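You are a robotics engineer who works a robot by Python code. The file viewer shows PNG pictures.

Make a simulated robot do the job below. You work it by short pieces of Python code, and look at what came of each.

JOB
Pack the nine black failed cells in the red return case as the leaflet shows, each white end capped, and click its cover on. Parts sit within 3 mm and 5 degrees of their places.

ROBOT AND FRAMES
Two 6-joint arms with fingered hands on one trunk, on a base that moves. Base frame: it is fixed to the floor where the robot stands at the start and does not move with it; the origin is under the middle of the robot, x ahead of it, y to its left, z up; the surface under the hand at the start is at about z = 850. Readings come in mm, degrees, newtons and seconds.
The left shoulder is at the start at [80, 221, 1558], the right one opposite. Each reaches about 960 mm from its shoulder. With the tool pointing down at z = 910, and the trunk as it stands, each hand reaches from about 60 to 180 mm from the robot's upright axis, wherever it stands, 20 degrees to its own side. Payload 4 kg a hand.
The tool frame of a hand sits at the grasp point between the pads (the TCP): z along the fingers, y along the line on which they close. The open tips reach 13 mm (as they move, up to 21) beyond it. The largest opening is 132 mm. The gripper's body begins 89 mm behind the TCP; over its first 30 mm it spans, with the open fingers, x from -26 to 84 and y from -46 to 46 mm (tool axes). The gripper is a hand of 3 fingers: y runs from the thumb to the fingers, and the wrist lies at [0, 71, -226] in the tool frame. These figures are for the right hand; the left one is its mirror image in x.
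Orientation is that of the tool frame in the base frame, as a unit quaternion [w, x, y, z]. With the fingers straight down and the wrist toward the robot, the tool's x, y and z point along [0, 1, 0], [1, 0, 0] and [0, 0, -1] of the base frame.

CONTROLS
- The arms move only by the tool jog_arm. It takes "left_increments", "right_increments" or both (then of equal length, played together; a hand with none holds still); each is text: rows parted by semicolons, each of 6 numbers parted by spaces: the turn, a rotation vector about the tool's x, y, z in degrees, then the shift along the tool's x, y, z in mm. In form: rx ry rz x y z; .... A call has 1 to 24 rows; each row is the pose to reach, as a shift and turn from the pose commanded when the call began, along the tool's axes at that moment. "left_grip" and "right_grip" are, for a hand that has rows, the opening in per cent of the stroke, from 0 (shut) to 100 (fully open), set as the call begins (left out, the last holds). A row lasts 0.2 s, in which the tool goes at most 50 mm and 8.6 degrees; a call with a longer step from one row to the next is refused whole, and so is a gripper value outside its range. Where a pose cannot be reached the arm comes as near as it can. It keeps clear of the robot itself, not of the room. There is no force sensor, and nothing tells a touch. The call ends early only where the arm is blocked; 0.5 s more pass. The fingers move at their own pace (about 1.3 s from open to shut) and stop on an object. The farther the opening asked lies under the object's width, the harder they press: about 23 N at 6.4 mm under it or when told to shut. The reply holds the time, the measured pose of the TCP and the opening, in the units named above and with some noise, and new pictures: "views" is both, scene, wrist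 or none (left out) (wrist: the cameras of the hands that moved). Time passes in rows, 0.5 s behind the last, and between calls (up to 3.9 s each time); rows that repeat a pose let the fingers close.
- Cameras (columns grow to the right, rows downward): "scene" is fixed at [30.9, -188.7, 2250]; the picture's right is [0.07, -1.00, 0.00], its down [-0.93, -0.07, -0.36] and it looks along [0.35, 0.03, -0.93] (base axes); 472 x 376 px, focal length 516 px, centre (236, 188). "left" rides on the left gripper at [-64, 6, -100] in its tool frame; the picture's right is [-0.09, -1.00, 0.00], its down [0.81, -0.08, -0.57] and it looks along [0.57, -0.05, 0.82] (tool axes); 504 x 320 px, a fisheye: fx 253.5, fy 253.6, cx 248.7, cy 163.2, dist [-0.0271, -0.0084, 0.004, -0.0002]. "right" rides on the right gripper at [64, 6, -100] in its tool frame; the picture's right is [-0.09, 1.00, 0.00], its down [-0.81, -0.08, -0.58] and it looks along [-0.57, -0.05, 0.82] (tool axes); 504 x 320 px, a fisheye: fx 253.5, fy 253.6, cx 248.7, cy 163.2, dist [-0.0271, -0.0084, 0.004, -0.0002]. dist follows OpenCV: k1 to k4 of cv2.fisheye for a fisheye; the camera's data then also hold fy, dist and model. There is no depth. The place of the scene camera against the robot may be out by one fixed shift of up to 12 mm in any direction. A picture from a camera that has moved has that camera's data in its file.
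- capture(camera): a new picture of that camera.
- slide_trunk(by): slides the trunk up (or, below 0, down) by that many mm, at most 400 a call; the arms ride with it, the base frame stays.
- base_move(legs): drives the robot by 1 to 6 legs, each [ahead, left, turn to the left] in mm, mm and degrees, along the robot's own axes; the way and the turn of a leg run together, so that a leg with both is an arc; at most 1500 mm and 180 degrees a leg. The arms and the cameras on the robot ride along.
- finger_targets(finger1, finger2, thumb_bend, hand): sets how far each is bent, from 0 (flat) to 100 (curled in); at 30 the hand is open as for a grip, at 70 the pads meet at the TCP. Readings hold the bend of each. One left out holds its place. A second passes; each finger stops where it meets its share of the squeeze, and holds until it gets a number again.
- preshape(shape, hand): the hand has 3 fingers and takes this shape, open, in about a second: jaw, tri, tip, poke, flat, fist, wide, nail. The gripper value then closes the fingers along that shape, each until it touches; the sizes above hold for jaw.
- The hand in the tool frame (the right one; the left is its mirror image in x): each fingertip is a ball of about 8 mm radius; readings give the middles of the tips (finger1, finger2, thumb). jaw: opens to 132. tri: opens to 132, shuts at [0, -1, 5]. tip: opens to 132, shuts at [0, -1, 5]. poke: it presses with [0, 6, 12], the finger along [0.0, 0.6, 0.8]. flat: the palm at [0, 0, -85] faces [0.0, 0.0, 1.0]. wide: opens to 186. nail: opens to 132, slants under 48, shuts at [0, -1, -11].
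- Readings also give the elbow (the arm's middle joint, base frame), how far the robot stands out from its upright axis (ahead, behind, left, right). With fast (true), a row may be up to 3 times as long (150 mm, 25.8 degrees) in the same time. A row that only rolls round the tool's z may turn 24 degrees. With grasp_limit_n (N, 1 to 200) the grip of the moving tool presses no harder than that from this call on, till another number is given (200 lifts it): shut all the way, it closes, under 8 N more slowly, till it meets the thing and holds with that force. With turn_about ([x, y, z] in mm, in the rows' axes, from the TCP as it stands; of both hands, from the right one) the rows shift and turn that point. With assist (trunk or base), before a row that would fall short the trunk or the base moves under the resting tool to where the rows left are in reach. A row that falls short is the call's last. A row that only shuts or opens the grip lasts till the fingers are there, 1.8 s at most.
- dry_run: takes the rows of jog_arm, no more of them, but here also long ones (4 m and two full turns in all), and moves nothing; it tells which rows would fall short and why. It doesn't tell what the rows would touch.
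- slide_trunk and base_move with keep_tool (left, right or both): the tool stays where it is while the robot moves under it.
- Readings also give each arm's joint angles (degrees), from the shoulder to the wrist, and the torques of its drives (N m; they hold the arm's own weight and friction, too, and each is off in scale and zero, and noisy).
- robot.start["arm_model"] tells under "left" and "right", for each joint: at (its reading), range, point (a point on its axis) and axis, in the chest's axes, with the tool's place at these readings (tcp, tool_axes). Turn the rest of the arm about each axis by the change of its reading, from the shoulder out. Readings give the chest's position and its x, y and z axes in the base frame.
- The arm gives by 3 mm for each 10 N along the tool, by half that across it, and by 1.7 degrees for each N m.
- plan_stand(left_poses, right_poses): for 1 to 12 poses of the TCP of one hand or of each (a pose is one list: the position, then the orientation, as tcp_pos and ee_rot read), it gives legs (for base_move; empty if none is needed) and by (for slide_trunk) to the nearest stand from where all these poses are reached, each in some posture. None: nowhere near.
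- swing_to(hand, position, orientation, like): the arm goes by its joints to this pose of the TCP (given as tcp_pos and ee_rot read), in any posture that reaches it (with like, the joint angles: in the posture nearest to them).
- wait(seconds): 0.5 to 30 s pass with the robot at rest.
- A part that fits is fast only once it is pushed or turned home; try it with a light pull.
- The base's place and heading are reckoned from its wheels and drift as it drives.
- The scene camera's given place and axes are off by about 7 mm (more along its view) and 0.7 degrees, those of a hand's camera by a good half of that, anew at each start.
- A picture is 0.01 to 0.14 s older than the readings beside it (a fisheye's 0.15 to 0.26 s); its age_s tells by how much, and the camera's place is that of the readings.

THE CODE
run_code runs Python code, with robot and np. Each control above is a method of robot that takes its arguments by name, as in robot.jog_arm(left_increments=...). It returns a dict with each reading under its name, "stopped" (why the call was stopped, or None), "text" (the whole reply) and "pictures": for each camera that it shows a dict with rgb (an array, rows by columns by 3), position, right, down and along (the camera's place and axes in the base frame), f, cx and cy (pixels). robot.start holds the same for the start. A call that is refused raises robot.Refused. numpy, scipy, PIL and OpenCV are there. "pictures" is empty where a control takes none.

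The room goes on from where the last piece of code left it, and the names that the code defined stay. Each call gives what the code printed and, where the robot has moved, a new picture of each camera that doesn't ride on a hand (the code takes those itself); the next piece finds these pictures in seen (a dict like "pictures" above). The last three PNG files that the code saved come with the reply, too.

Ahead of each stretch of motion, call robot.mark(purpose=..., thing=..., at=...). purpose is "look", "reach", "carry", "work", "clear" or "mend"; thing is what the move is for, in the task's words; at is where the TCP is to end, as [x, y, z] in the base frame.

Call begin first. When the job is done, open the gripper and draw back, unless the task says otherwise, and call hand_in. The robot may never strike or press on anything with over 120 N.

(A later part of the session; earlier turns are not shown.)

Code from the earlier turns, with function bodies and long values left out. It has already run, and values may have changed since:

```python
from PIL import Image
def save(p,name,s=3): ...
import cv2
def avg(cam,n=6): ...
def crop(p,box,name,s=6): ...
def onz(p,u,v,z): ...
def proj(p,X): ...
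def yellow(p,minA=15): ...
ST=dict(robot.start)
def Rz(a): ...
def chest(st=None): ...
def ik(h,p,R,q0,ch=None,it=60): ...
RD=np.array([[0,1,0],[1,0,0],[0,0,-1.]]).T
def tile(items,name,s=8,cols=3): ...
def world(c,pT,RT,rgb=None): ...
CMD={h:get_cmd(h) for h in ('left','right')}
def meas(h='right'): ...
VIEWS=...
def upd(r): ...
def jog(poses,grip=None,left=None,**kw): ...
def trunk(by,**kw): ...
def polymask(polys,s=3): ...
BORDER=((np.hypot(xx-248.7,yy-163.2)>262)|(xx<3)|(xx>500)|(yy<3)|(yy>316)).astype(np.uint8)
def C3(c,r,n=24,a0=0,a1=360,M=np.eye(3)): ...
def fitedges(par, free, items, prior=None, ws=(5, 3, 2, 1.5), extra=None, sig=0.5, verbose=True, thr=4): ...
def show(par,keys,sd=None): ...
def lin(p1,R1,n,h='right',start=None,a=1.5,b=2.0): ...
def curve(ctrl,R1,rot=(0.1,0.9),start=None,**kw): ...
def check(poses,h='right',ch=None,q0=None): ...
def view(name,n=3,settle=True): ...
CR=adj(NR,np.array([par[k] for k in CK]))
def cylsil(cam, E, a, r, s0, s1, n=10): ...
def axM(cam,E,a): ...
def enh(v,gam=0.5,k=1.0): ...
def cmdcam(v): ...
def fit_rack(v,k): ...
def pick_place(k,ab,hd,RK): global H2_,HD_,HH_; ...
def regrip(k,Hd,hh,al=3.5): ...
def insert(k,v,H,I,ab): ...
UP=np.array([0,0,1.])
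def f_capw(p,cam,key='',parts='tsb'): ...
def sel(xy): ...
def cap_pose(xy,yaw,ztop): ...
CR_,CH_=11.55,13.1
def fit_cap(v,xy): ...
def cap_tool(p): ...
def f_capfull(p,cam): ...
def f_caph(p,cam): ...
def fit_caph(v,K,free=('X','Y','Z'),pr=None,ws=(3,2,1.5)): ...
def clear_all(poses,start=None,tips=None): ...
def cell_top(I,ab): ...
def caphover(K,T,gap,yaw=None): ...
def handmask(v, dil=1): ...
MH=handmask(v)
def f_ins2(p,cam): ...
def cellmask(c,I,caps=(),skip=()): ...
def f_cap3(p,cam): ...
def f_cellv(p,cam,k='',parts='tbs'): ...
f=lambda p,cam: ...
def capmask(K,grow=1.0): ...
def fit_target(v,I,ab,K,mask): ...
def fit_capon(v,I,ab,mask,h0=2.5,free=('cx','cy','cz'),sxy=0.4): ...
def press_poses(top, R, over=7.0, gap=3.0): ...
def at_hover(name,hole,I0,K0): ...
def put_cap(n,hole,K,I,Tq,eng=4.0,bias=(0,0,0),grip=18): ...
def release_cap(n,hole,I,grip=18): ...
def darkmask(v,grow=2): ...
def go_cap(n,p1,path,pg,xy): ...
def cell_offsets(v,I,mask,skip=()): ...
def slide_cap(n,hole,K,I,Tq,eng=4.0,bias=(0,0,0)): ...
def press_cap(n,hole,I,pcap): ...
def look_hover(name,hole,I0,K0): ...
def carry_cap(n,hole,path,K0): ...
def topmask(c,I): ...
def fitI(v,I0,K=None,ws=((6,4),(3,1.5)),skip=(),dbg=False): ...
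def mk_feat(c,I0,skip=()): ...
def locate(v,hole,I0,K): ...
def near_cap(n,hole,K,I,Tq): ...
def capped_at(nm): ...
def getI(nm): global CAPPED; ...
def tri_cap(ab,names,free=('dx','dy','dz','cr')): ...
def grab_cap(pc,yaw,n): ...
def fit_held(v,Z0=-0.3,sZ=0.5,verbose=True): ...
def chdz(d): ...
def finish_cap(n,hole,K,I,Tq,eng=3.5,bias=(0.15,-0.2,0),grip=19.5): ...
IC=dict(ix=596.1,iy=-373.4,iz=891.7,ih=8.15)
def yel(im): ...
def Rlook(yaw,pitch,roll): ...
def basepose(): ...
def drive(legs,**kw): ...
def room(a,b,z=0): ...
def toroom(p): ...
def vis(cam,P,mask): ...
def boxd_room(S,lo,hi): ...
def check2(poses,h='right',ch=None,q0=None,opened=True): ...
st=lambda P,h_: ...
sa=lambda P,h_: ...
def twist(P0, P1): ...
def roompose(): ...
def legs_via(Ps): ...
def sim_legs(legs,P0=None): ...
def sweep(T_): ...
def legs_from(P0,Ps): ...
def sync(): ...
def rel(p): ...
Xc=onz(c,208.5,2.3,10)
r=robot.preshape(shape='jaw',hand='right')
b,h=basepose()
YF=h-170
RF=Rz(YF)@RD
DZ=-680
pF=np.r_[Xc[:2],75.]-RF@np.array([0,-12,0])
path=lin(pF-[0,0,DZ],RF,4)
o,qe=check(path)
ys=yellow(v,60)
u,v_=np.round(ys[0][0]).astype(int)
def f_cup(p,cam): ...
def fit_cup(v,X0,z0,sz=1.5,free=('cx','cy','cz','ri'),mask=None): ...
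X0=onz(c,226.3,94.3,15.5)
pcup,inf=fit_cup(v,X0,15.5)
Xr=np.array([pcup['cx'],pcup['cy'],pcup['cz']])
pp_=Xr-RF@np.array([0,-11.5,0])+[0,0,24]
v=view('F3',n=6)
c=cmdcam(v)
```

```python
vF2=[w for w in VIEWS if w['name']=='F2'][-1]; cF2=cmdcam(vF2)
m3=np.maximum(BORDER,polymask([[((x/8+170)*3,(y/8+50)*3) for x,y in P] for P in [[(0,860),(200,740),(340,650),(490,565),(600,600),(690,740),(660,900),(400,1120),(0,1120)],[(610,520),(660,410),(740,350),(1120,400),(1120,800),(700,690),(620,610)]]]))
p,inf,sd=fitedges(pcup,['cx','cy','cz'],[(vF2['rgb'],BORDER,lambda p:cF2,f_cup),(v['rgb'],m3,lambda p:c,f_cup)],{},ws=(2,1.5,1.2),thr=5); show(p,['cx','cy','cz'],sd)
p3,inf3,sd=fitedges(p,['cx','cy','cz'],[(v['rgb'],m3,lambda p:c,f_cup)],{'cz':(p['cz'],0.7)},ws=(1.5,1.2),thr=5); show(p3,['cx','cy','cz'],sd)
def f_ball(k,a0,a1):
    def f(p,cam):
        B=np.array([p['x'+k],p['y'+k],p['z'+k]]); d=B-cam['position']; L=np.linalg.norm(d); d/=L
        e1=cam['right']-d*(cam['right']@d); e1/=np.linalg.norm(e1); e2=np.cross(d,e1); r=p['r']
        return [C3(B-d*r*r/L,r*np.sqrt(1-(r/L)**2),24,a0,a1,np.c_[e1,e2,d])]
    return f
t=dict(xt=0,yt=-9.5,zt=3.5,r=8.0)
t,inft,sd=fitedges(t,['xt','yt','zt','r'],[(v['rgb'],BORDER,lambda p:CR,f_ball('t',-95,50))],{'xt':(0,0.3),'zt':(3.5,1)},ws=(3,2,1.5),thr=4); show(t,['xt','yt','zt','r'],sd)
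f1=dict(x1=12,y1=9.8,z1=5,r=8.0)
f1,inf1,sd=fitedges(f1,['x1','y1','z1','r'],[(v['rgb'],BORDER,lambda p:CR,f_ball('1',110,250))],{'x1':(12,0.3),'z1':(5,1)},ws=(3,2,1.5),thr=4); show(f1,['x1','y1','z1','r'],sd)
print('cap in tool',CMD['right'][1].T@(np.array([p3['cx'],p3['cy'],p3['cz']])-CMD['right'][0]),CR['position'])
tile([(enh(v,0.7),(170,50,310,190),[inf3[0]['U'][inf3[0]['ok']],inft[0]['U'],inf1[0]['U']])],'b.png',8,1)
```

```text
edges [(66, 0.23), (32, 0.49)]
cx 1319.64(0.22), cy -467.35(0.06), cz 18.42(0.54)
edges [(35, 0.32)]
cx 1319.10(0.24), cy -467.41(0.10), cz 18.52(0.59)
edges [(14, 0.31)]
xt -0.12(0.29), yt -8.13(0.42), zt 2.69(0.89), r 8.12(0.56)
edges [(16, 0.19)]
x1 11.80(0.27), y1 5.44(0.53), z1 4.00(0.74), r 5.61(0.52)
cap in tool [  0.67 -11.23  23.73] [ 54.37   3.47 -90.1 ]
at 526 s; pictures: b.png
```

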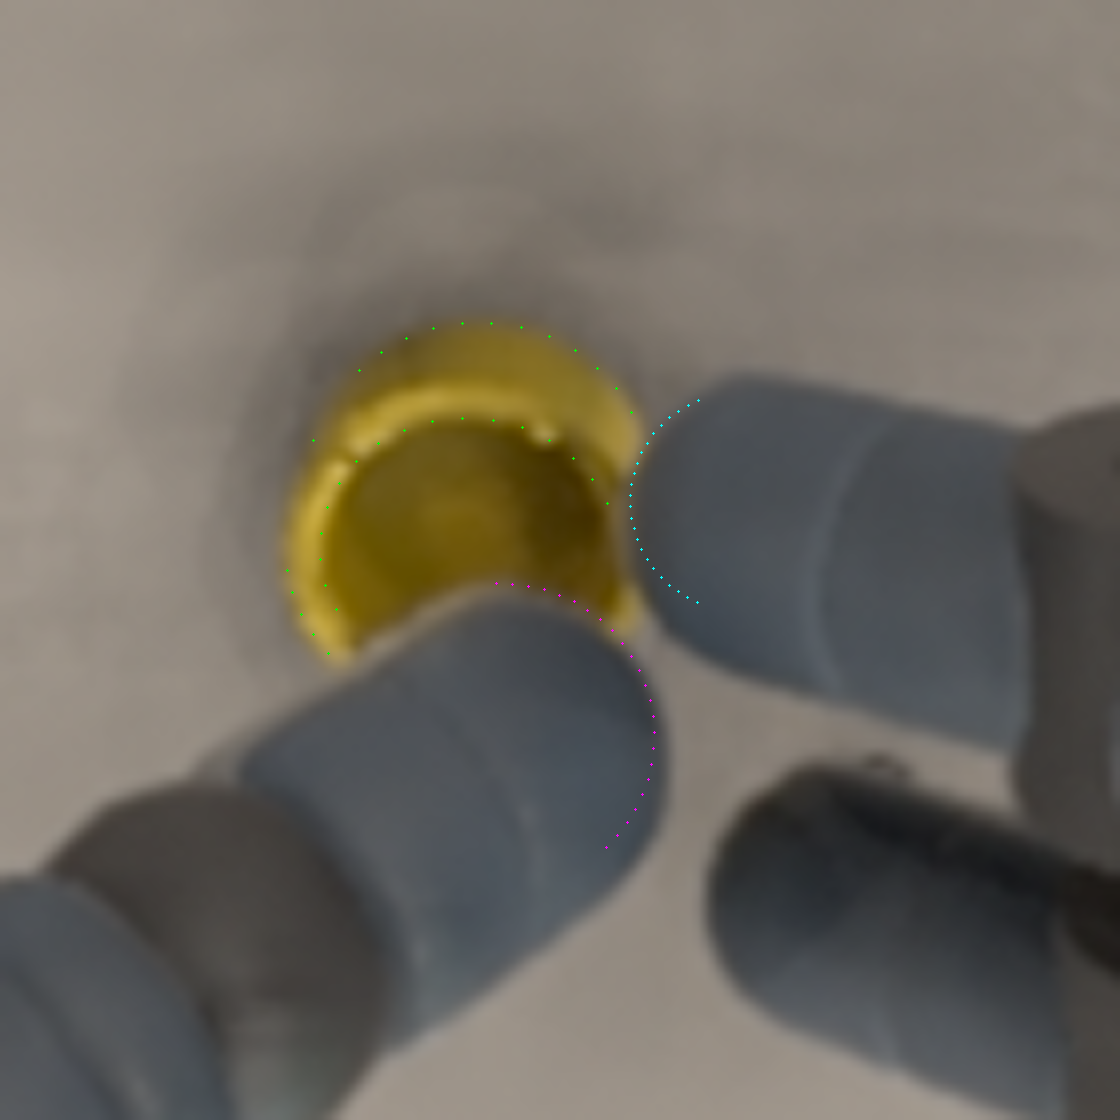

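```python
Xr=np.array([p3['cx']+0.2,p3['cy'],18.4])
pg=Xr-RF@np.array([0,1.3,-1.6]); p0=CMD['right'][0]
robot.mark(purpose='mend',thing='yellow cap 9 (on the floor, open side up)',at=[float(x) for x in pg])
jog([(p0+(pg-p0)*[.4,.4,0.05],RF),(p0+(pg-p0)*[.85,.85,0.15],RF),(p0+(pg-p0)*[1,1,0.32],RF),(p0+(pg-p0)*[1,1,0.62],RF),(p0+(pg-p0)*[1,1,0.88],RF),(pg,RF)],grip=21.5)
v=view('F4',n=6); c=cmdcam(v); print(v['tips'].tolist(),v['w'],ST['right_bend'],ST['right_joint torques'])
p4,inf,sd=fitedges(dict(p3,cx=Xr[0],cz=18.4),['cx','cy','cz'],[(v['rgb'],BORDER,lambda p:c,f_cup)],{},ws=(3,2,1.2),thr=5); show(p4,['cx','cy','cz'],sd)
print('cap in tool',CMD['right'][1].T@(np.array([p4['cx'],p4['cy'],p4['cz']])-CMD['right'][0]))
tile([(enh(v,0.7),(185,70,325,210),[inf[0]['U']])],'b.png',7,1)
```

```text
t 528.1 tcp [1319.6 -468.1   16.6] meas-cmd [-0.18  0.51 -0.2 ] [0.09 0.13 0.35] w 27.8 q [  8.   14.3  48.7  26.  -26.8 142.6] chest 784.5
[[11.9, 21.7, 4.9], [-11.9, 22.1, 5.0], [-0.2, -23.1, 3.4]] 27.8 [62.0, 62.0, 62.0] [-0.87, 15.72, -2.37, 5.52, 0.29, 0.15, -0.12]
edges [(64, 0.26)]
cx 1318.87(0.17), cy -467.33(0.08), cz 19.02(0.30)
cap in tool [ 0.38  1.53 -2.22]
at 529 s; pictures: scene, b.png
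```

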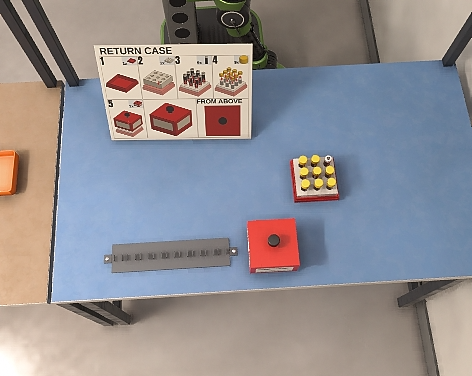

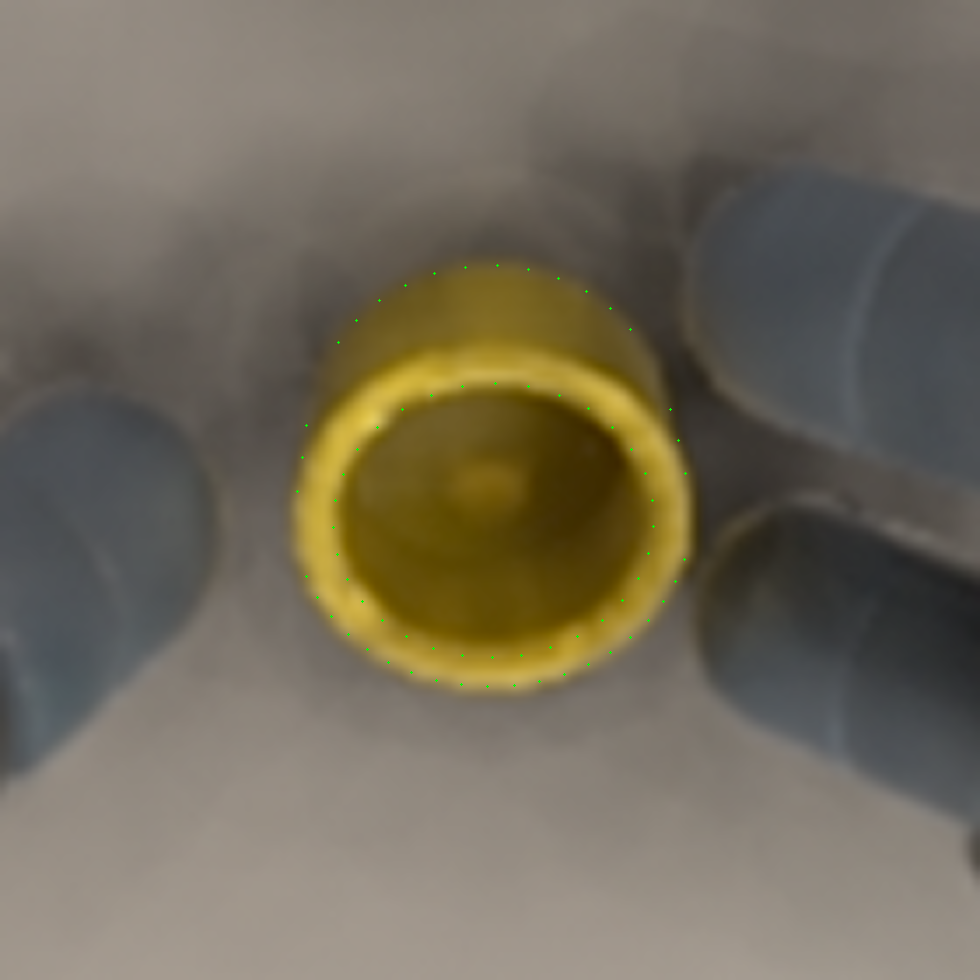

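```python
def cup_in_hand(v,K0=(0.3,1.4,-2.2),name='b.png'):
    # the cap, open side to the palm, in the tool frame
    def f(p,cam):
        E,a=cap_tool(p); M=axM(cam,E,a)
        return [C3(E,CR_,20,100,260,M),C3(E,9.0,32,0,360,M),C3(E-(CH_-0.6)*a,CR_-0.4,14,-65,65,M)]+cylsil(cam,E,a,CR_,-1,-9,3)
    K=dict(X=K0[0],Y=K0[1],Z=K0[2],rx=0,ry=0)
    m=np.maximum(darkmask(v,1)*cv2.dilate(MH,np.ones((7,7),np.uint8)),BORDER)
    K,inf,sd=fitedges(K,['X','Y','Z'],[(v['rgb'],m,lambda p:CR,f)],{},ws=(2.5,2,1.2),thr=5,verbose=False)
    K2,inf2,sd=fitedges(K,['X','Y','Z','rx','ry'],[(v['rgb'],m,lambda p:CR,f)],{},ws=(1.5,1.2),thr=5); show(K,['X','Y','Z']); show(K2,['X','Y','Z','rx','ry'],sd)
    print(v['tips'].tolist(),v['w'])
    return K,(enh(v,0.7),(200,80,310,190),[inf[0]['U']])
jog([CMD['right']]*2,grip=11,grasp_limit_n=6)
va=view('F5',n=4); Ka,ta=cup_in_hand(va)
p0=CMD['right'][0]
jog(lin(p0+[0,0,12],RF,3,a=1,b=1))
vb=view('F6',n=4); Kb,tb=cup_in_hand(vb)
tile([ta,tb],'b.png',7,2)
```

```text
t 529.6 tcp [1319.4 -468.    16.4] meas-cmd [-0.38  0.61 -0.4 ] [0.09 0.13 0.35] w 17.6 q [  8.   14.3  48.7  26.  -26.8 142.5] chest 784.5
edges [(61, 0.22)]
X 0.83, Y 1.85, Z -2.76
X 0.98(0.18), Y 1.84(0.07), Z -2.80(0.30), rx -0.09(0.90), ry -1.47(0.56)
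[[11.6, 16.1, 4.8], [-12.0, 16.7, 4.8], [-0.5, -16.5, 3.8]] 17.1
t 531.2 tcp [1318.6 -467.    28.6] meas-cmd [-1.18  1.61 -0.2 ] [0.07 0.25 0.35] w 17.3 q [  8.   12.6  53.5  23.6 -29.6 145.2] chest 784.5
edges [(58, 0.2)]
X 0.74, Y 1.87, Z -2.82
X 0.73(0.18), Y 1.92(0.07), Z -2.73(0.30), rx 1.10(0.94), ry -0.71(0.58)
[[11.6, 16.1, 4.8], [-11.8, 16.1, 4.3], [-0.5, -16.5, 3.8]] 17.3
at 532 s; pictures: scene, b.png
```

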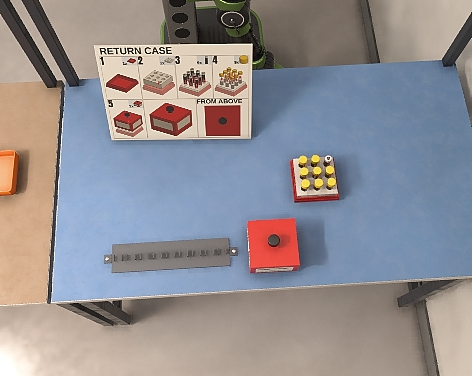

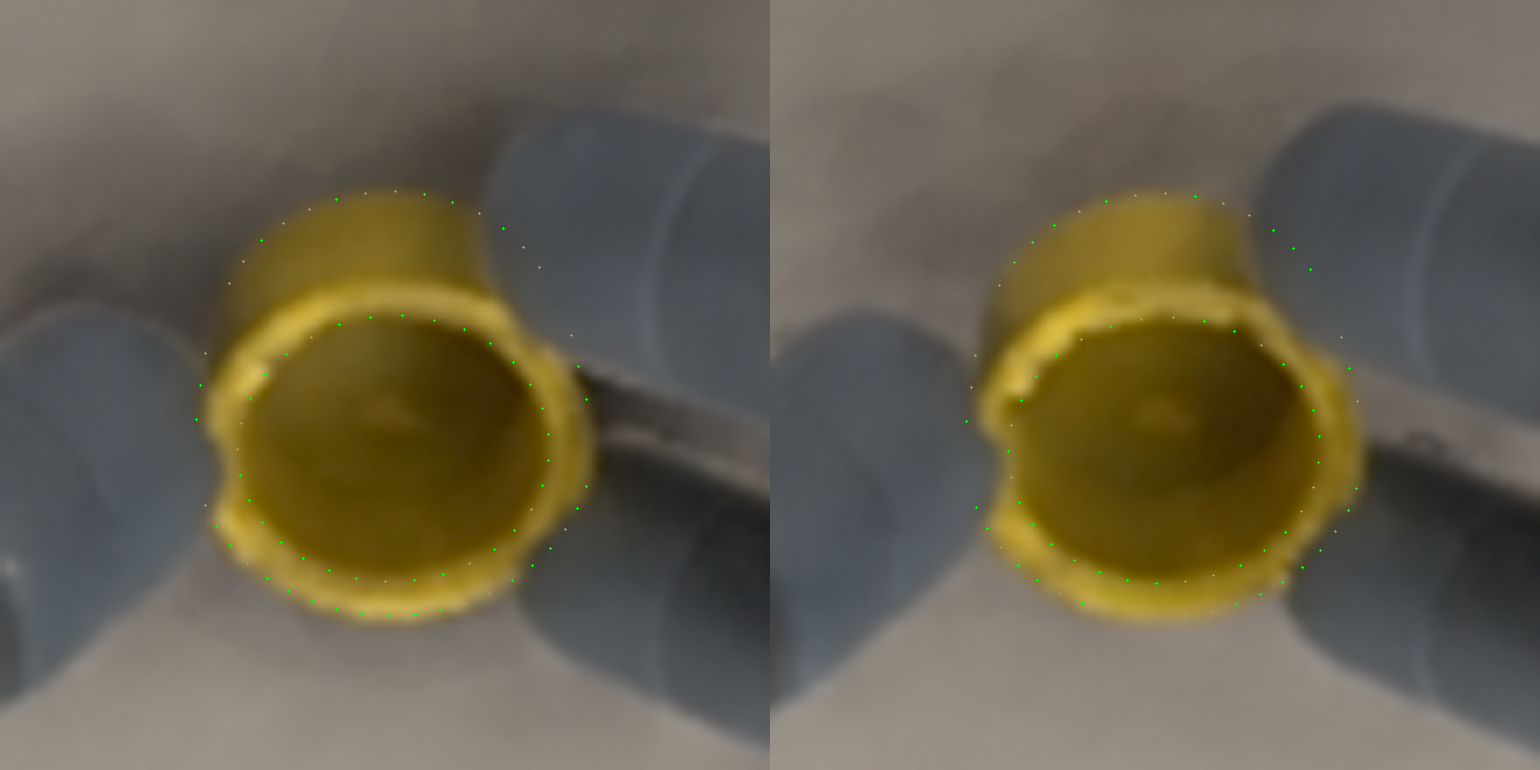

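```python
robot.mark(purpose='mend',thing='yellow cap 9 (back to the table)',at=[540.,-90.,868.])
trunk(40)
vc=view('F7',n=4); Kc,tc=cup_in_hand(vc,(0.7,1.9,-2.8))
tile([tb,tc],'b.png',7,2)
```

```text
t 532.7 tcp [1319.2 -466.3   67.8] meas-cmd [-0.58  2.31 -1.  ] [0.09 0.13 0.35] w 17.3 q [  8.   12.5  54.1  23.2 -30.  145.6] chest 823.3
edges [(60, 0.17)]
X 0.80, Y 1.83, Z -2.93
X 0.84(0.17), Y 1.88(0.07), Z -2.90(0.28), rx 1.77(0.83), ry -0.87(0.54)
[[11.6, 16.1, 4.8], [-11.8, 16.1, 4.3], [-0.5, -16.5, 3.8]] 17.3
at 533 s; pictures: scene, b.png
```

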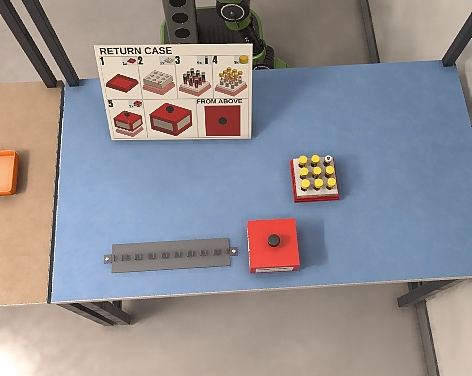

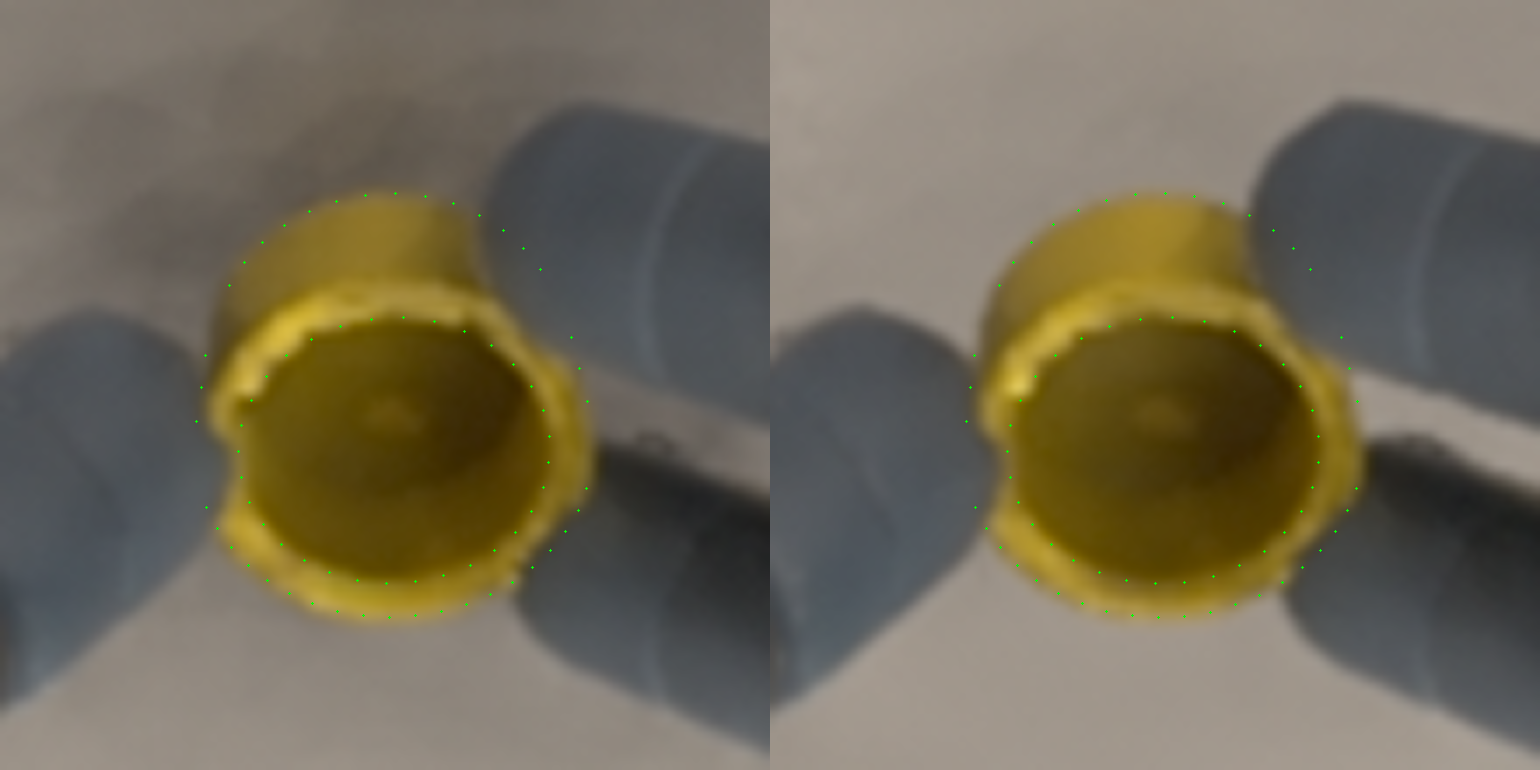

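```python
trunk(320)
vd=view('F8',n=3,settle=False); Kd,td=cup_in_hand(vd,(0.7,1.9,-2.8))
if abs(Kd['Z']+2.9)<1 and abs(Kd['X']-0.8)<1.2:
    trunk(320)
    ve=view('F9',n=3,settle=False); Ke,te=cup_in_hand(ve,(0.7,1.9,-2.8))
    tile([td,te],'b.png',7,2); save(enh(ve,0.8),'a.png',2)
```

```text
t 537.7 tcp [1319.4 -466.6  388.9] meas-cmd [-0.38  2.01  0.1 ] [0.09 0.13 0.35] w 17.3 q [  8.   12.2  54.5  23.1 -30.2 145.8] chest 1142.4
edges [(60, 0.23)]
X 0.87, Y 1.90, Z -3.09
X 0.96(0.17), Y 1.95(0.07), Z -3.08(0.28), rx 2.16(0.79), ry -1.03(0.58)
[[11.6, 16.1, 4.8], [-11.8, 16.1, 4.3], [-0.5, -16.5, 3.8]] 17.3
t 542.1 tcp [1317.3 -467.9  708.5] meas-cmd [-2.48  0.71 -0.3 ] [0.07 0.25 0.35] w 17.7 q [  8.1  12.4  54.2  23.3 -30.  145.5] chest 1463.5
edges [(59, 0.22)]
X 0.76, Y 1.39, Z -2.86
X 0.83(0.18), Y 1.41(0.07), Z -2.87(0.30), rx 0.54(0.85), ry -0.67(0.56)
[[11.8, 15.4, 3.7], [-11.8, 16.1, 4.3], [-0.2, -17.1, 3.9]] 17.7
at 542 s; pictures: scene, b.png, a.png
```

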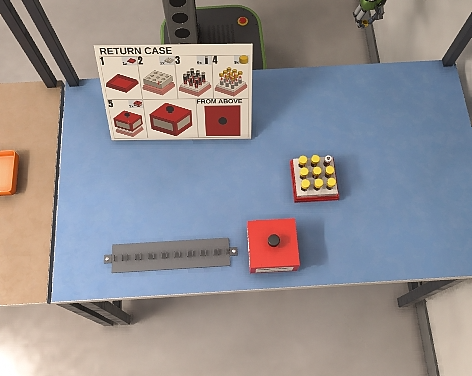

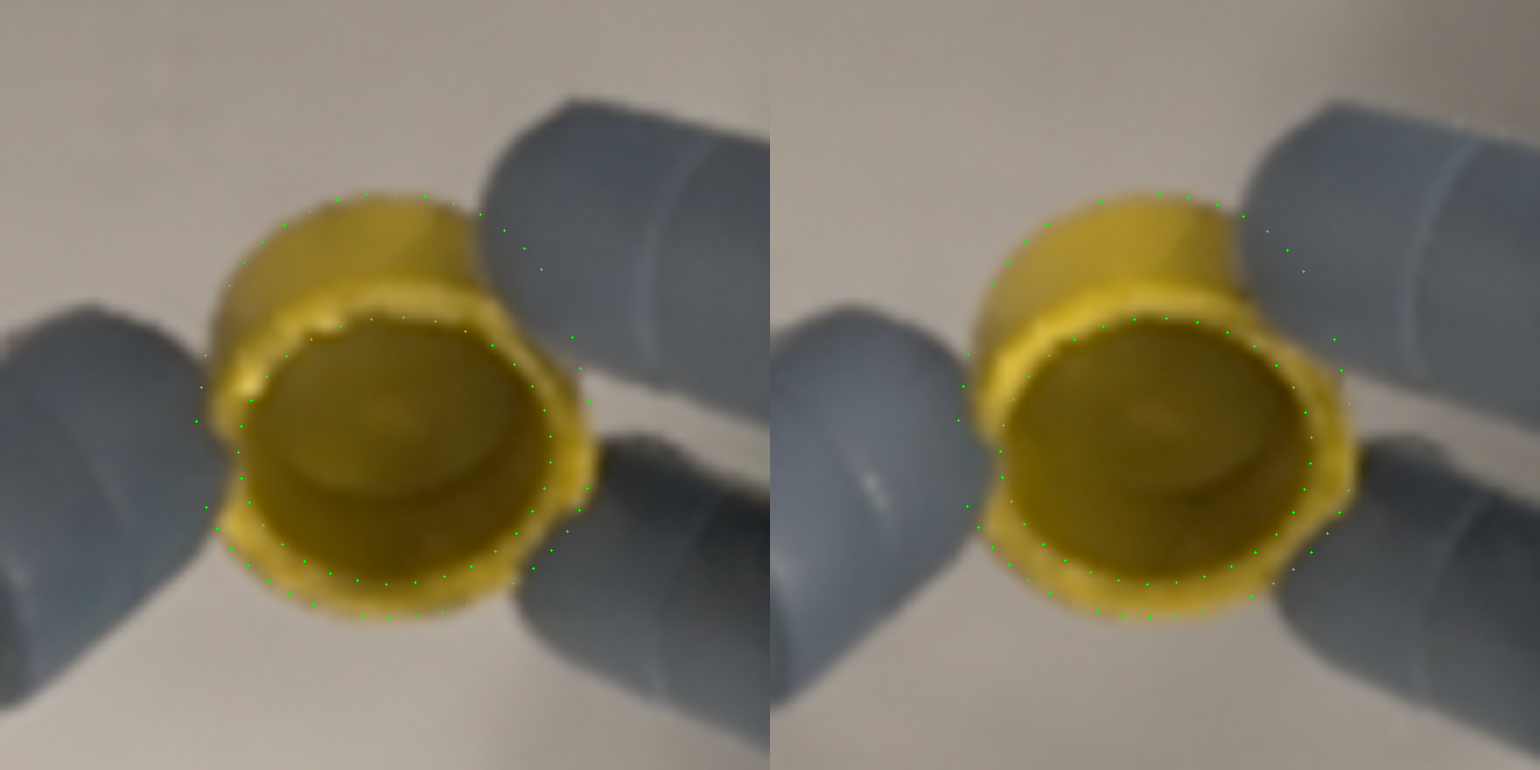

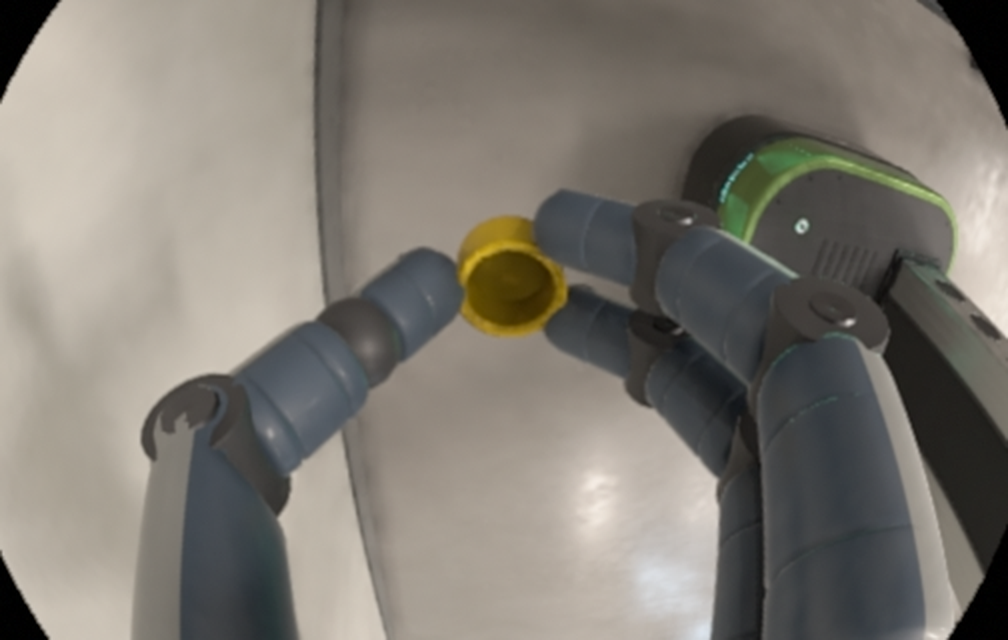

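```python
s=avg('scene',4)
b,h=basepose(); RB=Rz(h)
pC=b+RB@[500,-221,1000]; RC=Rz(h-165)@RD
path=curve([CMD['right'][0]+(pC-CMD['right'][0])*[0.3,0.3,0.4],pC],RC,vmax=40)
o,qe=check(path); print(o[:,3:5].round(0).T,qe)
c=cmdcam(ve); print('wall',[rel(onz(c,u/2,v_/2,0)).round() for u,v_ in [(346,10),(342,150),(360,450),(388,636)]])
P0=(1430,-172,-90)
Ps=[(1640,30,0),(1720,650,90),(1620,1680,90),(1120,2200,180),(120,2200,180),(-380,1700,270)]
legs=legs_from(P0,Ps); print(legs)
BODYP=np.array([[550,-221],[550,-313],[420,-313],[656,221],[640,300],[-290,290],[-290,-290],[215,-293],[215,293]])
T_=sim_legs(legs,P0); W=sweep(T_)
OBS={'tables':((230,-957),(960,1545)),'rear':((-1900,-957),(-1050,1560)),'white':((-1900,2600),(-1170,3800)),'wall':((-5000,-2000),(9000,-975)),'desk':((2950,1100),(8000,2100))}
def obsd(W): return {k:round(float(np.linalg.norm(np.maximum(np.maximum(np.array(lo)-W,W-np.array(hi)),0),axis=1).min())) for k,(lo,hi) in OBS.items()}
print(obsd(W))
```

```text
[[24. 20. 17. 15. 14. 13. 11.  9.  8.  8.]
 [ 0.  0.  0.  0.  0.  0.  0.  0.  0.  0.]] [  3.03  -0.05 119.75  11.44 -81.32 164.45]
wall [array([ 802., -322.,    0.]), array([807., -84.,   0.]), array([828., 660.,   0.]), array([ 886., 2124.,    0.])]
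[[6.0, 324.0, 90.0], [550.0, 424.0, 90.0], [1030.0, 100.0, 0.0], [801.0, -16.0, 90.0], [1000.0, 0.0, 0.0], [785.0, 0.0, 90.0]]
{'tables': 157, 'rear': 197, 'white': 594, 'wall': 147, 'desk': 681}
at 542 s; pictures: none, as the robot has not moved
```

```python
RC=Rz(h-155)@RD
path=curve([CMD['right'][0]+(pC-CMD['right'][0])*[0.3,0.3,0.4],pC],RC,vmax=40)
jog(path)
r=drive(legs[:4]); sync(); print(roompose())
v=view('R1',n=3,settle=False); K,tk=cup_in_hand(v,(0.7,1.6,-2.8)); tile([tk],'b.png',5,1); save(enh(v,0.8),'a.png',2)
l=avg('left',2); save(l,'c.png',2)
```

```text
t 544.5 tcp [1350.  -394.9  998.6] meas-cmd [-0.02  1.03 -1.4 ] [-0.11 -0.04  0.03] w 17.7 q [  5.   -0.2 119.9  18.8 -83.9 154.2] chest 1463.4
base [ 555.9 2351.4] -162.1 stands out [655.0, 290.0, 293.0, 310.0]
t 563.1 tcp [  15.3 2409.7  997.8] meas-cmd [ 3.12  1.68 -2.2 ] [ 0.06 -0.15 -0.19] w 15.4 q [  5.   -0.2 120.   18.8 -84.  154.3] chest 1462.8
[ 881.67 2249.61 -170.2 ]
edges [(64, 0.21)]
X 1.59, Y 1.05, Z -2.74
X 2.27(0.17), Y 1.19(0.07), Z -3.06(0.27), rx 1.90(0.77), ry -3.80(0.59)
[[11.5, 16.5, 4.3], [-11.8, 16.1, 4.3], [0.9, -16.3, 3.8]] 15.4
at 563 s; pictures: scene, b.png, a.png, c.png
```

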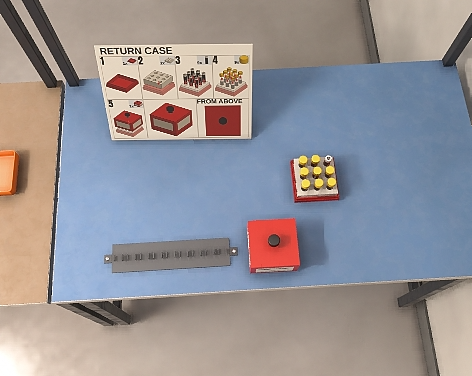

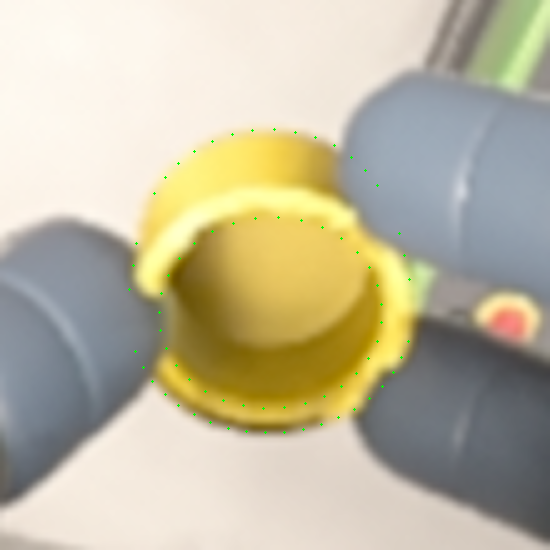

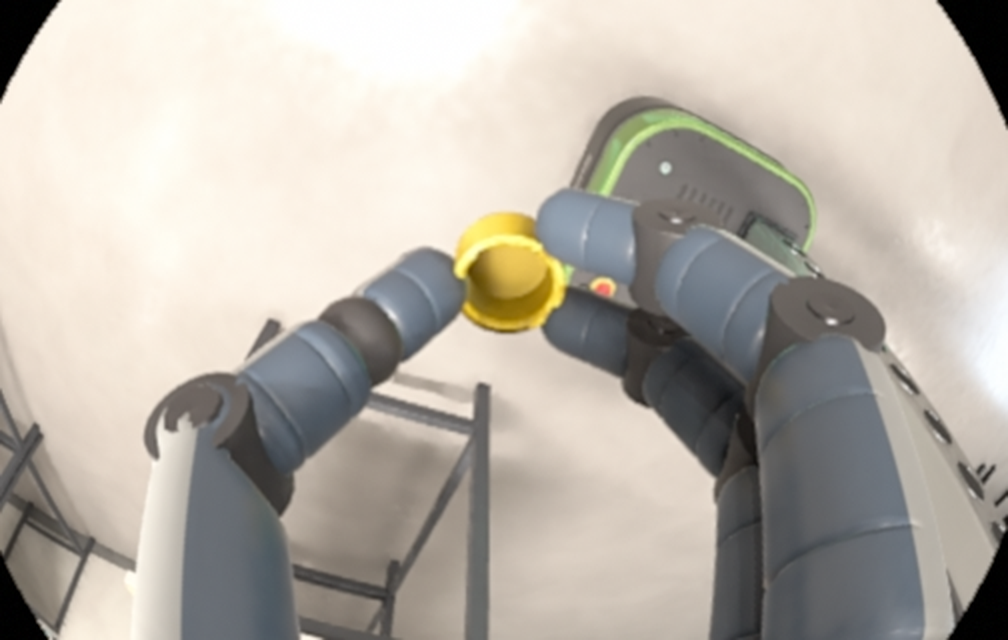

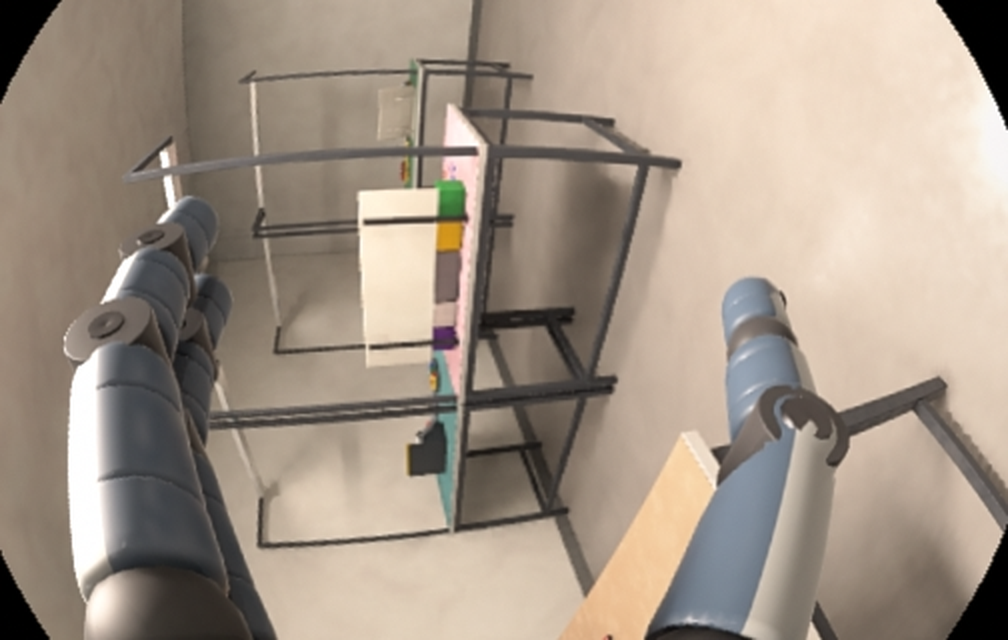

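```python
v['cmd']=CMD['right']; c=cmdcam(v)
A1=rel(onz(c,483/2,385/2,0))[:2]; A2=rel(onz(c,275/2,322/2,0))[:2]; A3=rel(onz(c,394/2,563/2,0))[:2]
print(A1.round(),A2.round(),A3.round(),np.linalg.norm(A1-A2))
def locate_robot(relp,worldp):
    A=np.array(relp); B=np.array(worldp,float); a=A-A.mean(0); b_=B-B.mean(0)
    th=np.degrees(np.arctan2((a[:,0]*b_[:,1]-a[:,1]*b_[:,0]).sum(),(a*b_).sum())); t=B.mean(0)-Rz(th)[:2,:2]@A.mean(0)
    print('residuals',(A@Rz(th)[:2,:2].T+t-B).round().tolist()); return np.r_[t,th]
Pn=locate_robot([A1,A2,A3],[(898,1512),(280,1512),(898,340)]); print(Pn)
for nm,(u,v_) in dict(rear_post_foot=(678,163),rear_mid_foot=(613,385),side_near_foot=(942,385)).items():
    X=rel(onz(l,u/2,v_/2,0))[:2]; print(nm,(Pn[:2]+Rz(Pn[2])[:2,:2]@X).round())
```

```text
[215. 674.] [842. 658.] [ 241. 1898.] 627.4442813155275
residuals [[0.0, 18.0], [-9.0, 16.0], [8.0, -34.0]]
[1093.98 2209.52 -178.38]
rear_post_foot [-1156.  1516.]
rear_mid_foot [-1159.   254.]
side_near_foot [ 254. 1529.]
at 563 s; pictures: none, as the robot has not moved
```

```python
Pn=np.array([1094,2210,181.3])
legs=legs_from(Pn,[(100,2200,180),(-430,1690,270),(-500,380,270),(-450,0,352)]); print(legs)
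OBS['rear']=((-1900,-957),(-1110,1560)); OBS['leaflet']=((680,-290),(900,150))
T_=sim_legs(legs,Pn); 
BODYP=np.array([[550,-221],[550,-313],[420,-313],[656,221],[640,300],[-290,290],[-290,-290],[215,-293],[215,293]]); print('all',obsd(sweep(T_)))
BODYP=np.array([[550,-221],[550,-313],[420,-313],[-290,290],[-290,-290],[215,-293],[215,293]]); print('without left hand',obsd(sweep(T_)))
r=drive(legs); sync(); print(roompose())
v=view('R2',n=3,settle=False); K,tk=cup_in_hand(v,(1.5,1.2,-2.8)); tile([tk],'b.png',5,1); save(enh(v,0.8),'a.png',2)
```

```text
[[994.0, -1.0, -1.3], [817.0, -16.0, 90.0], [1310.0, -70.0, 0.0], [349.0, -231.0, 82.0]]
all {'tables': 0, 'rear': 154, 'white': 571, 'wall': 514, 'desk': 1559, 'leaflet': 450}
without left hand {'tables': 167, 'rear': 154, 'white': 571, 'wall': 514, 'desk': 1559, 'leaflet': 617}
base [-279.3 -240.1] 9.9 stands out [656.0, 290.0, 293.0, 310.0]
t 584.9 tcp [ 251.3 -368.9  999.5] meas-cmd [3.37 4.17 1.7 ] [ 0.09 -0.06  0.26] w 15.9 q [  5.   -0.2 120.   18.8 -84.  154.3] chest 1462.5
[-310.34 -198.35    1.8 ]
edges [(50, 0.2)]
X 1.88, Y 0.70, Z -2.28
X 1.88(0.18), Y 0.76(0.07), Z -2.25(0.33), rx 1.26(0.85), ry -0.19(0.54)
[[12.2, 15.3, 5.2], [-11.9, 14.6, 5.5], [0.9, -16.3, 3.8]] 15.9
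at 585 s; pictures: scene, b.png, a.png
```

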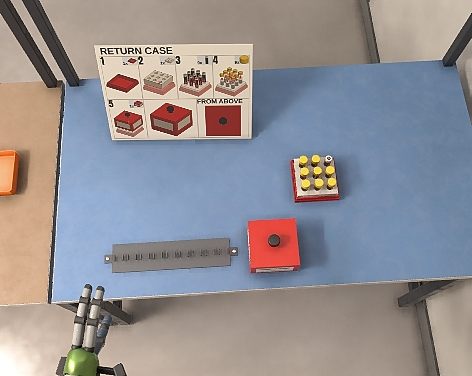

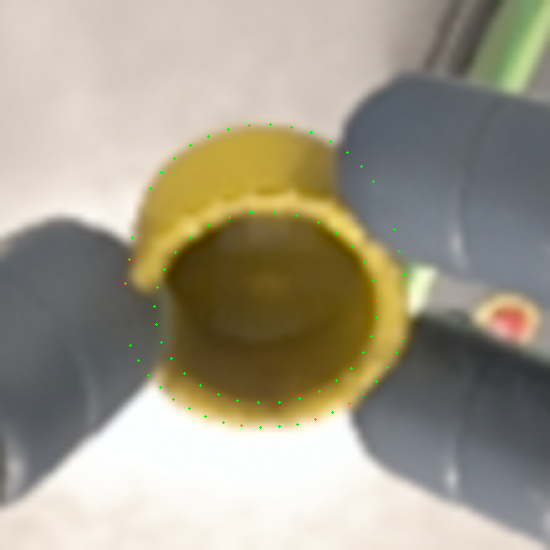

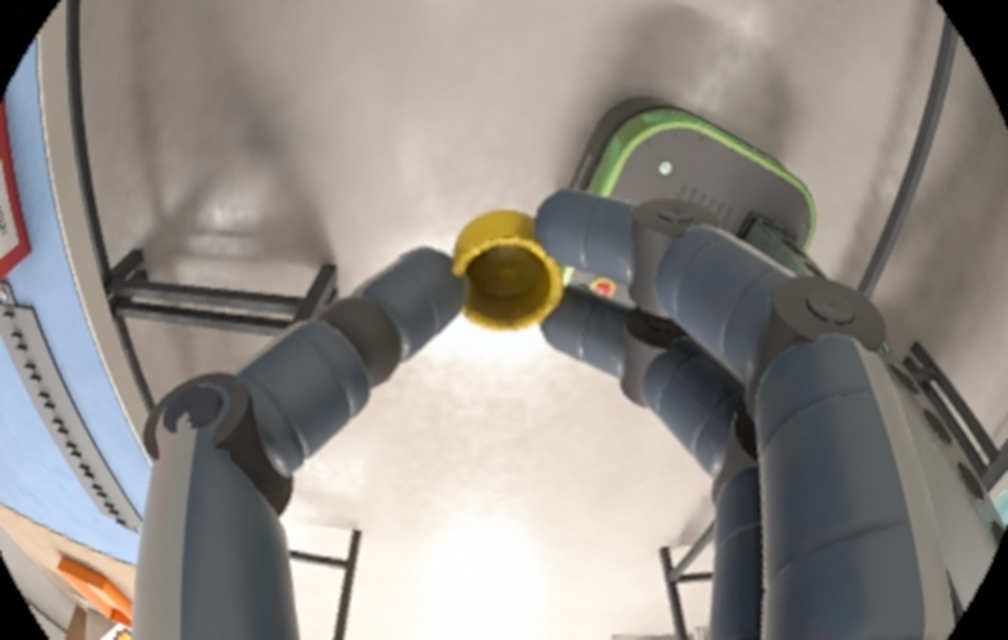

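```python
import inspect
sc=avg('scene',3); lf=avg('left',3); rt=avg('right',3)
for p in (sc,lf,rt): print({k:(np.round(v,3).tolist() if k!='rgb' else v.shape) for k,v in p.items() if k in('position','right','down','along','f','cx','cy','rgb')})
Image.fromarray(np.clip(sc['rgb'],0,255).astype(np.uint8)).resize((944,752),Image.BICUBIC).save('a.png')
Image.fromarray(np.clip(lf['rgb'],0,255).astype(np.uint8)).resize((1008,640),Image.BICUBIC).save('b.png')
Image.fromarray(np.clip(rt['rgb'],0,255).astype(np.uint8)).resize((1008,640),Image.BICUBIC).save('c.png')
```

```text
{'position': [30.9, -187.4, 2250.0], 'right': [0.073, -0.997, 0.0], 'down': [-0.932, -0.068, -0.355], 'along': [0.354, 0.026, -0.935], 'f': 516.5, 'cx': 236.0, 'cy': 188.0, 'rgb': (376, 472, 3)}
{'position': [216.4, 5.6, 1263.5], 'right': [-0.218, -0.135, -0.966], 'down': [-0.709, 0.703, 0.062], 'along': [0.671, 0.698, -0.249], 'f': 253.5, 'cx': 248.7, 'cy': 163.2, 'rgb': (320, 504, 3)}
{'position': [282.7, -423.2, 1099.2], 'right': [-0.869, -0.495, -0.002], 'down': [-0.405, 0.71, 0.577], 'along': [-0.284, 0.502, -0.817], 'f': 253.5, 'cx': 248.7, 'cy': 163.2, 'rgb': (320, 504, 3)}
at 585 s; pictures: a.png, b.png, c.png
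```

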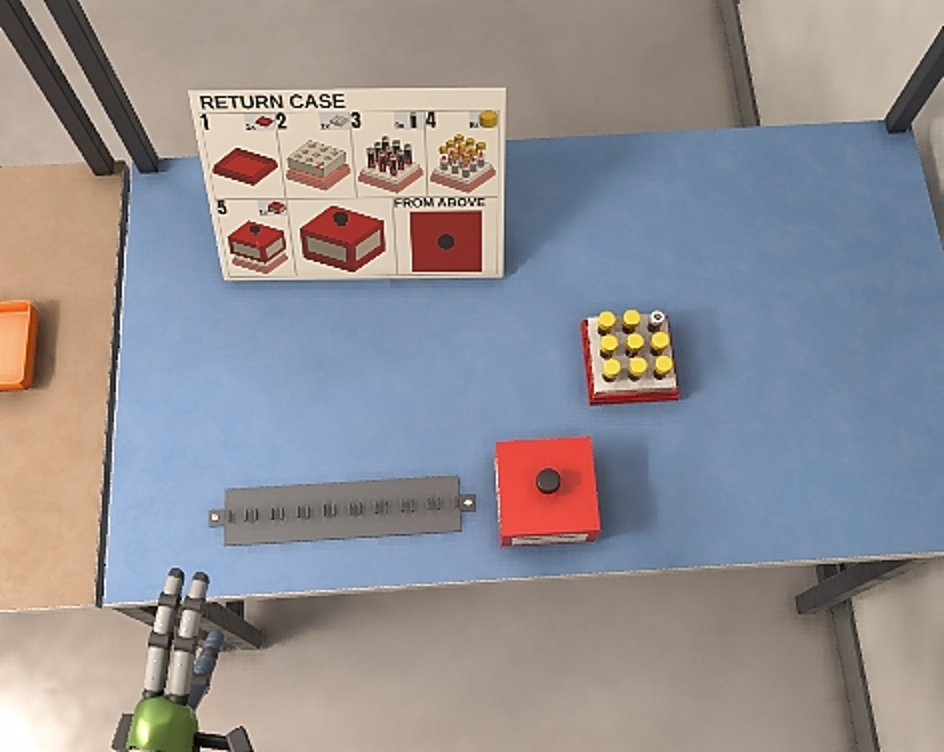

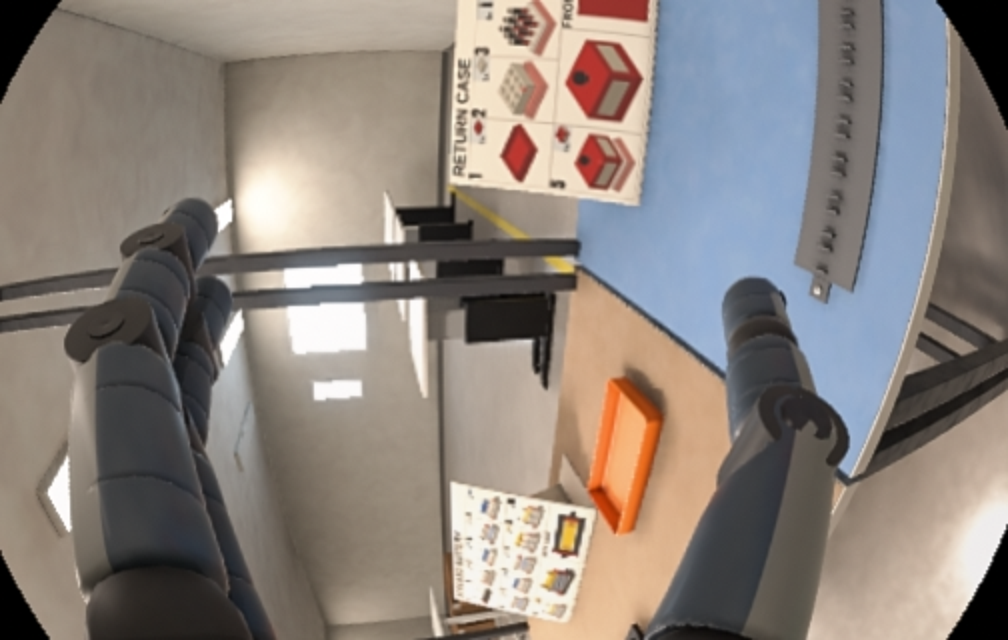

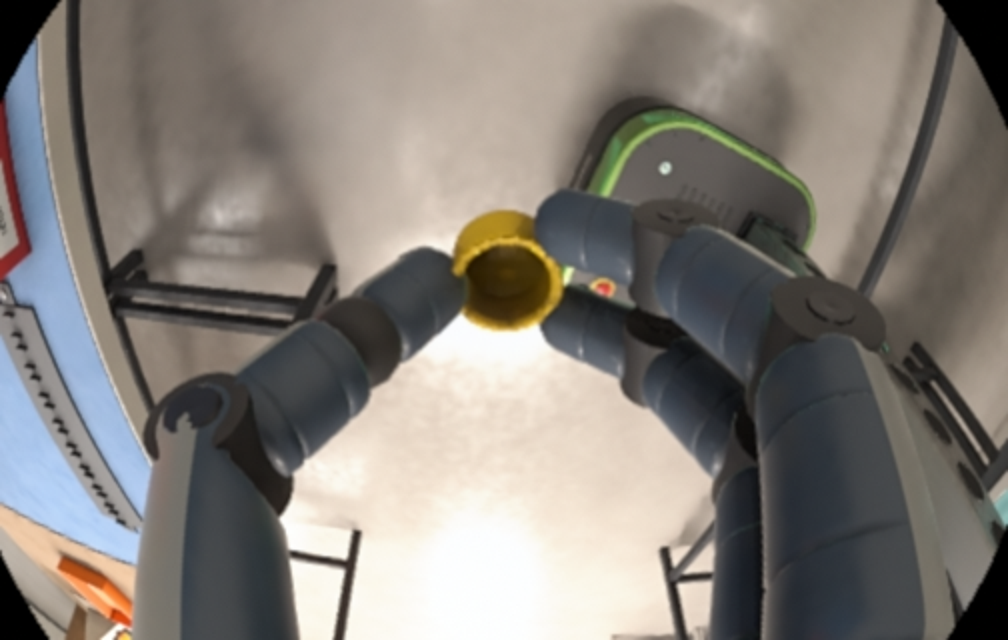

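```python
lfc=dict(lf); lfc.update(model='fisheye',dist=CR['dist'],fy=253.6)
A=[];B=[]
for (ul,vl),(us,vs),z in [((820,290),(215,518),853),((850,481),(103,605),850),((639,205),(224,280),850),((578,247),(146,172),850)]:
    a=rel(onz(lfc,ul/2-.25,vl/2-.25,z)); b=onz(sc,us/2-.25,vs/2-.25,z); A.append(a[:2]); B.append(b[:2]); print(a.round(),b.round())
pl,Rl=meas('left')
for tip,(us,vs) in zip(ST['left_fingertips'],[(200,581),(176,578),(213,638)]):
    w=pl+Rl@np.array(tip); a=rel(w); b=onz(sc,us/2-.25,vs/2-.25,w[2]); A.append(a[:2]); B.append(b[:2]); print('tip',a.round(),b.round())
print(locate_robot(A,B)); print(locate_robot(A[:4],B[:4]))
# check of scene camera against hand camera frame: insert centre, cover knob
print(onz(sc,635/2-.25,342/2-.25,931), IC, onz(sc,548/2-.25,481/2-.25,953))
# from the right camera: table feet
vv=VIEWS[-1]; vv['cmd']=CMD['right']; print(CMD['right'][0],meas()[0])
```

```text
[803. 337. 853.] [327. 189. 853.]
[661. 463. 850.] [200. 320. 850.]
[1177.  412.  850.] [689. 235. 850.]
[1363.  582.  850.] [867. 387. 850.]
tip [ 647.  209. 1307.] [ 172.   71. 1307.]
tip [ 647.  232. 1307.] [ 173.   93. 1307.]
tip [ 611.  221. 1162.] [ 137.   88. 1162.]
residuals [[-3.0, -3.0], [-10.0, 0.0], [13.0, 4.0], [32.0, 11.0], [-11.0, -3.0], [-11.0, -2.0], [-12.0, -6.0]]
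[-497.29 -102.08   -3.43]
residuals [[-12.0, -4.0], [-18.0, -0.0], [5.0, -0.0], [24.0, 5.0]]
[-508.24  -97.91   -3.82]
[ 598.33 -371.36  931.  ] {'ix': 596.1, 'iy': -373.4, 'iz': 891.7, 'ih': 8.15} [ 385.56 -259.41  953.  ]
[ 251.3 -368.9  999.5] [ 251.3 -368.9  999.5]
at 585 s; pictures: none, as the robot has not moved
```

```python
c=world(CR,*CMD['right'],rt['rgb'])
A2=[];B2=[]
for (u,v_),w,z in [((328,268),room(277,270)[:2],10),((135,255),room(896,283)[:2],10),((356,533),room(280,1512)[:2],10),((664,549),room(-1155,1516)[:2],10),((5,295),onz(sc,468/2-.25,503/2-.25,853)[:2],853)]:
    a=rel(onz(c,u/2-.25,v_/2-.25,z)); A2.append(a[:2]); B2.append(w); print(a.round(),np.round(w))
print(locate_robot(A2,B2))
print(locate_robot(A2[:4],B2[:4]))
# table front edge direction from right camera
pts=[(22,0),(38,100),(48,250),(90,400),(140,530)]
print(np.array([rel(onz(c,u/2-.25,v_/2-.25,850)) for u,v_ in pts]).round())
crop(rt,(0,0,110,320),'a.png',4)
```

```text
[717. 435.  10.] [236. 306.]
[1333.  578.   10.] [847. 406.]
[ 448. 1680.   10.] [  64. 1536.]
[-899. 1385.   10.] [-1357.  1338.]
[873.   4. 853.] [ 374. -156.]
residuals [[-3.0, -14.0], [9.0, -6.0], [-28.0, 15.0], [31.0, -5.0], [-9.0, 9.0]]
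[-507.12 -100.59   -3.27]
residuals [[-6.0, -12.0], [6.0, -5.0], [-30.0, 17.0], [30.0, -1.0]]
[-510.74  -97.6    -3.35]
[[ 830. -244.  850.]
 [ 799. -175.  850.]
 [ 796.  -60.  850.]
 [ 782.   96.  850.]
 [ 780.  347.  850.]]
at 585 s; pictures: a.png
```

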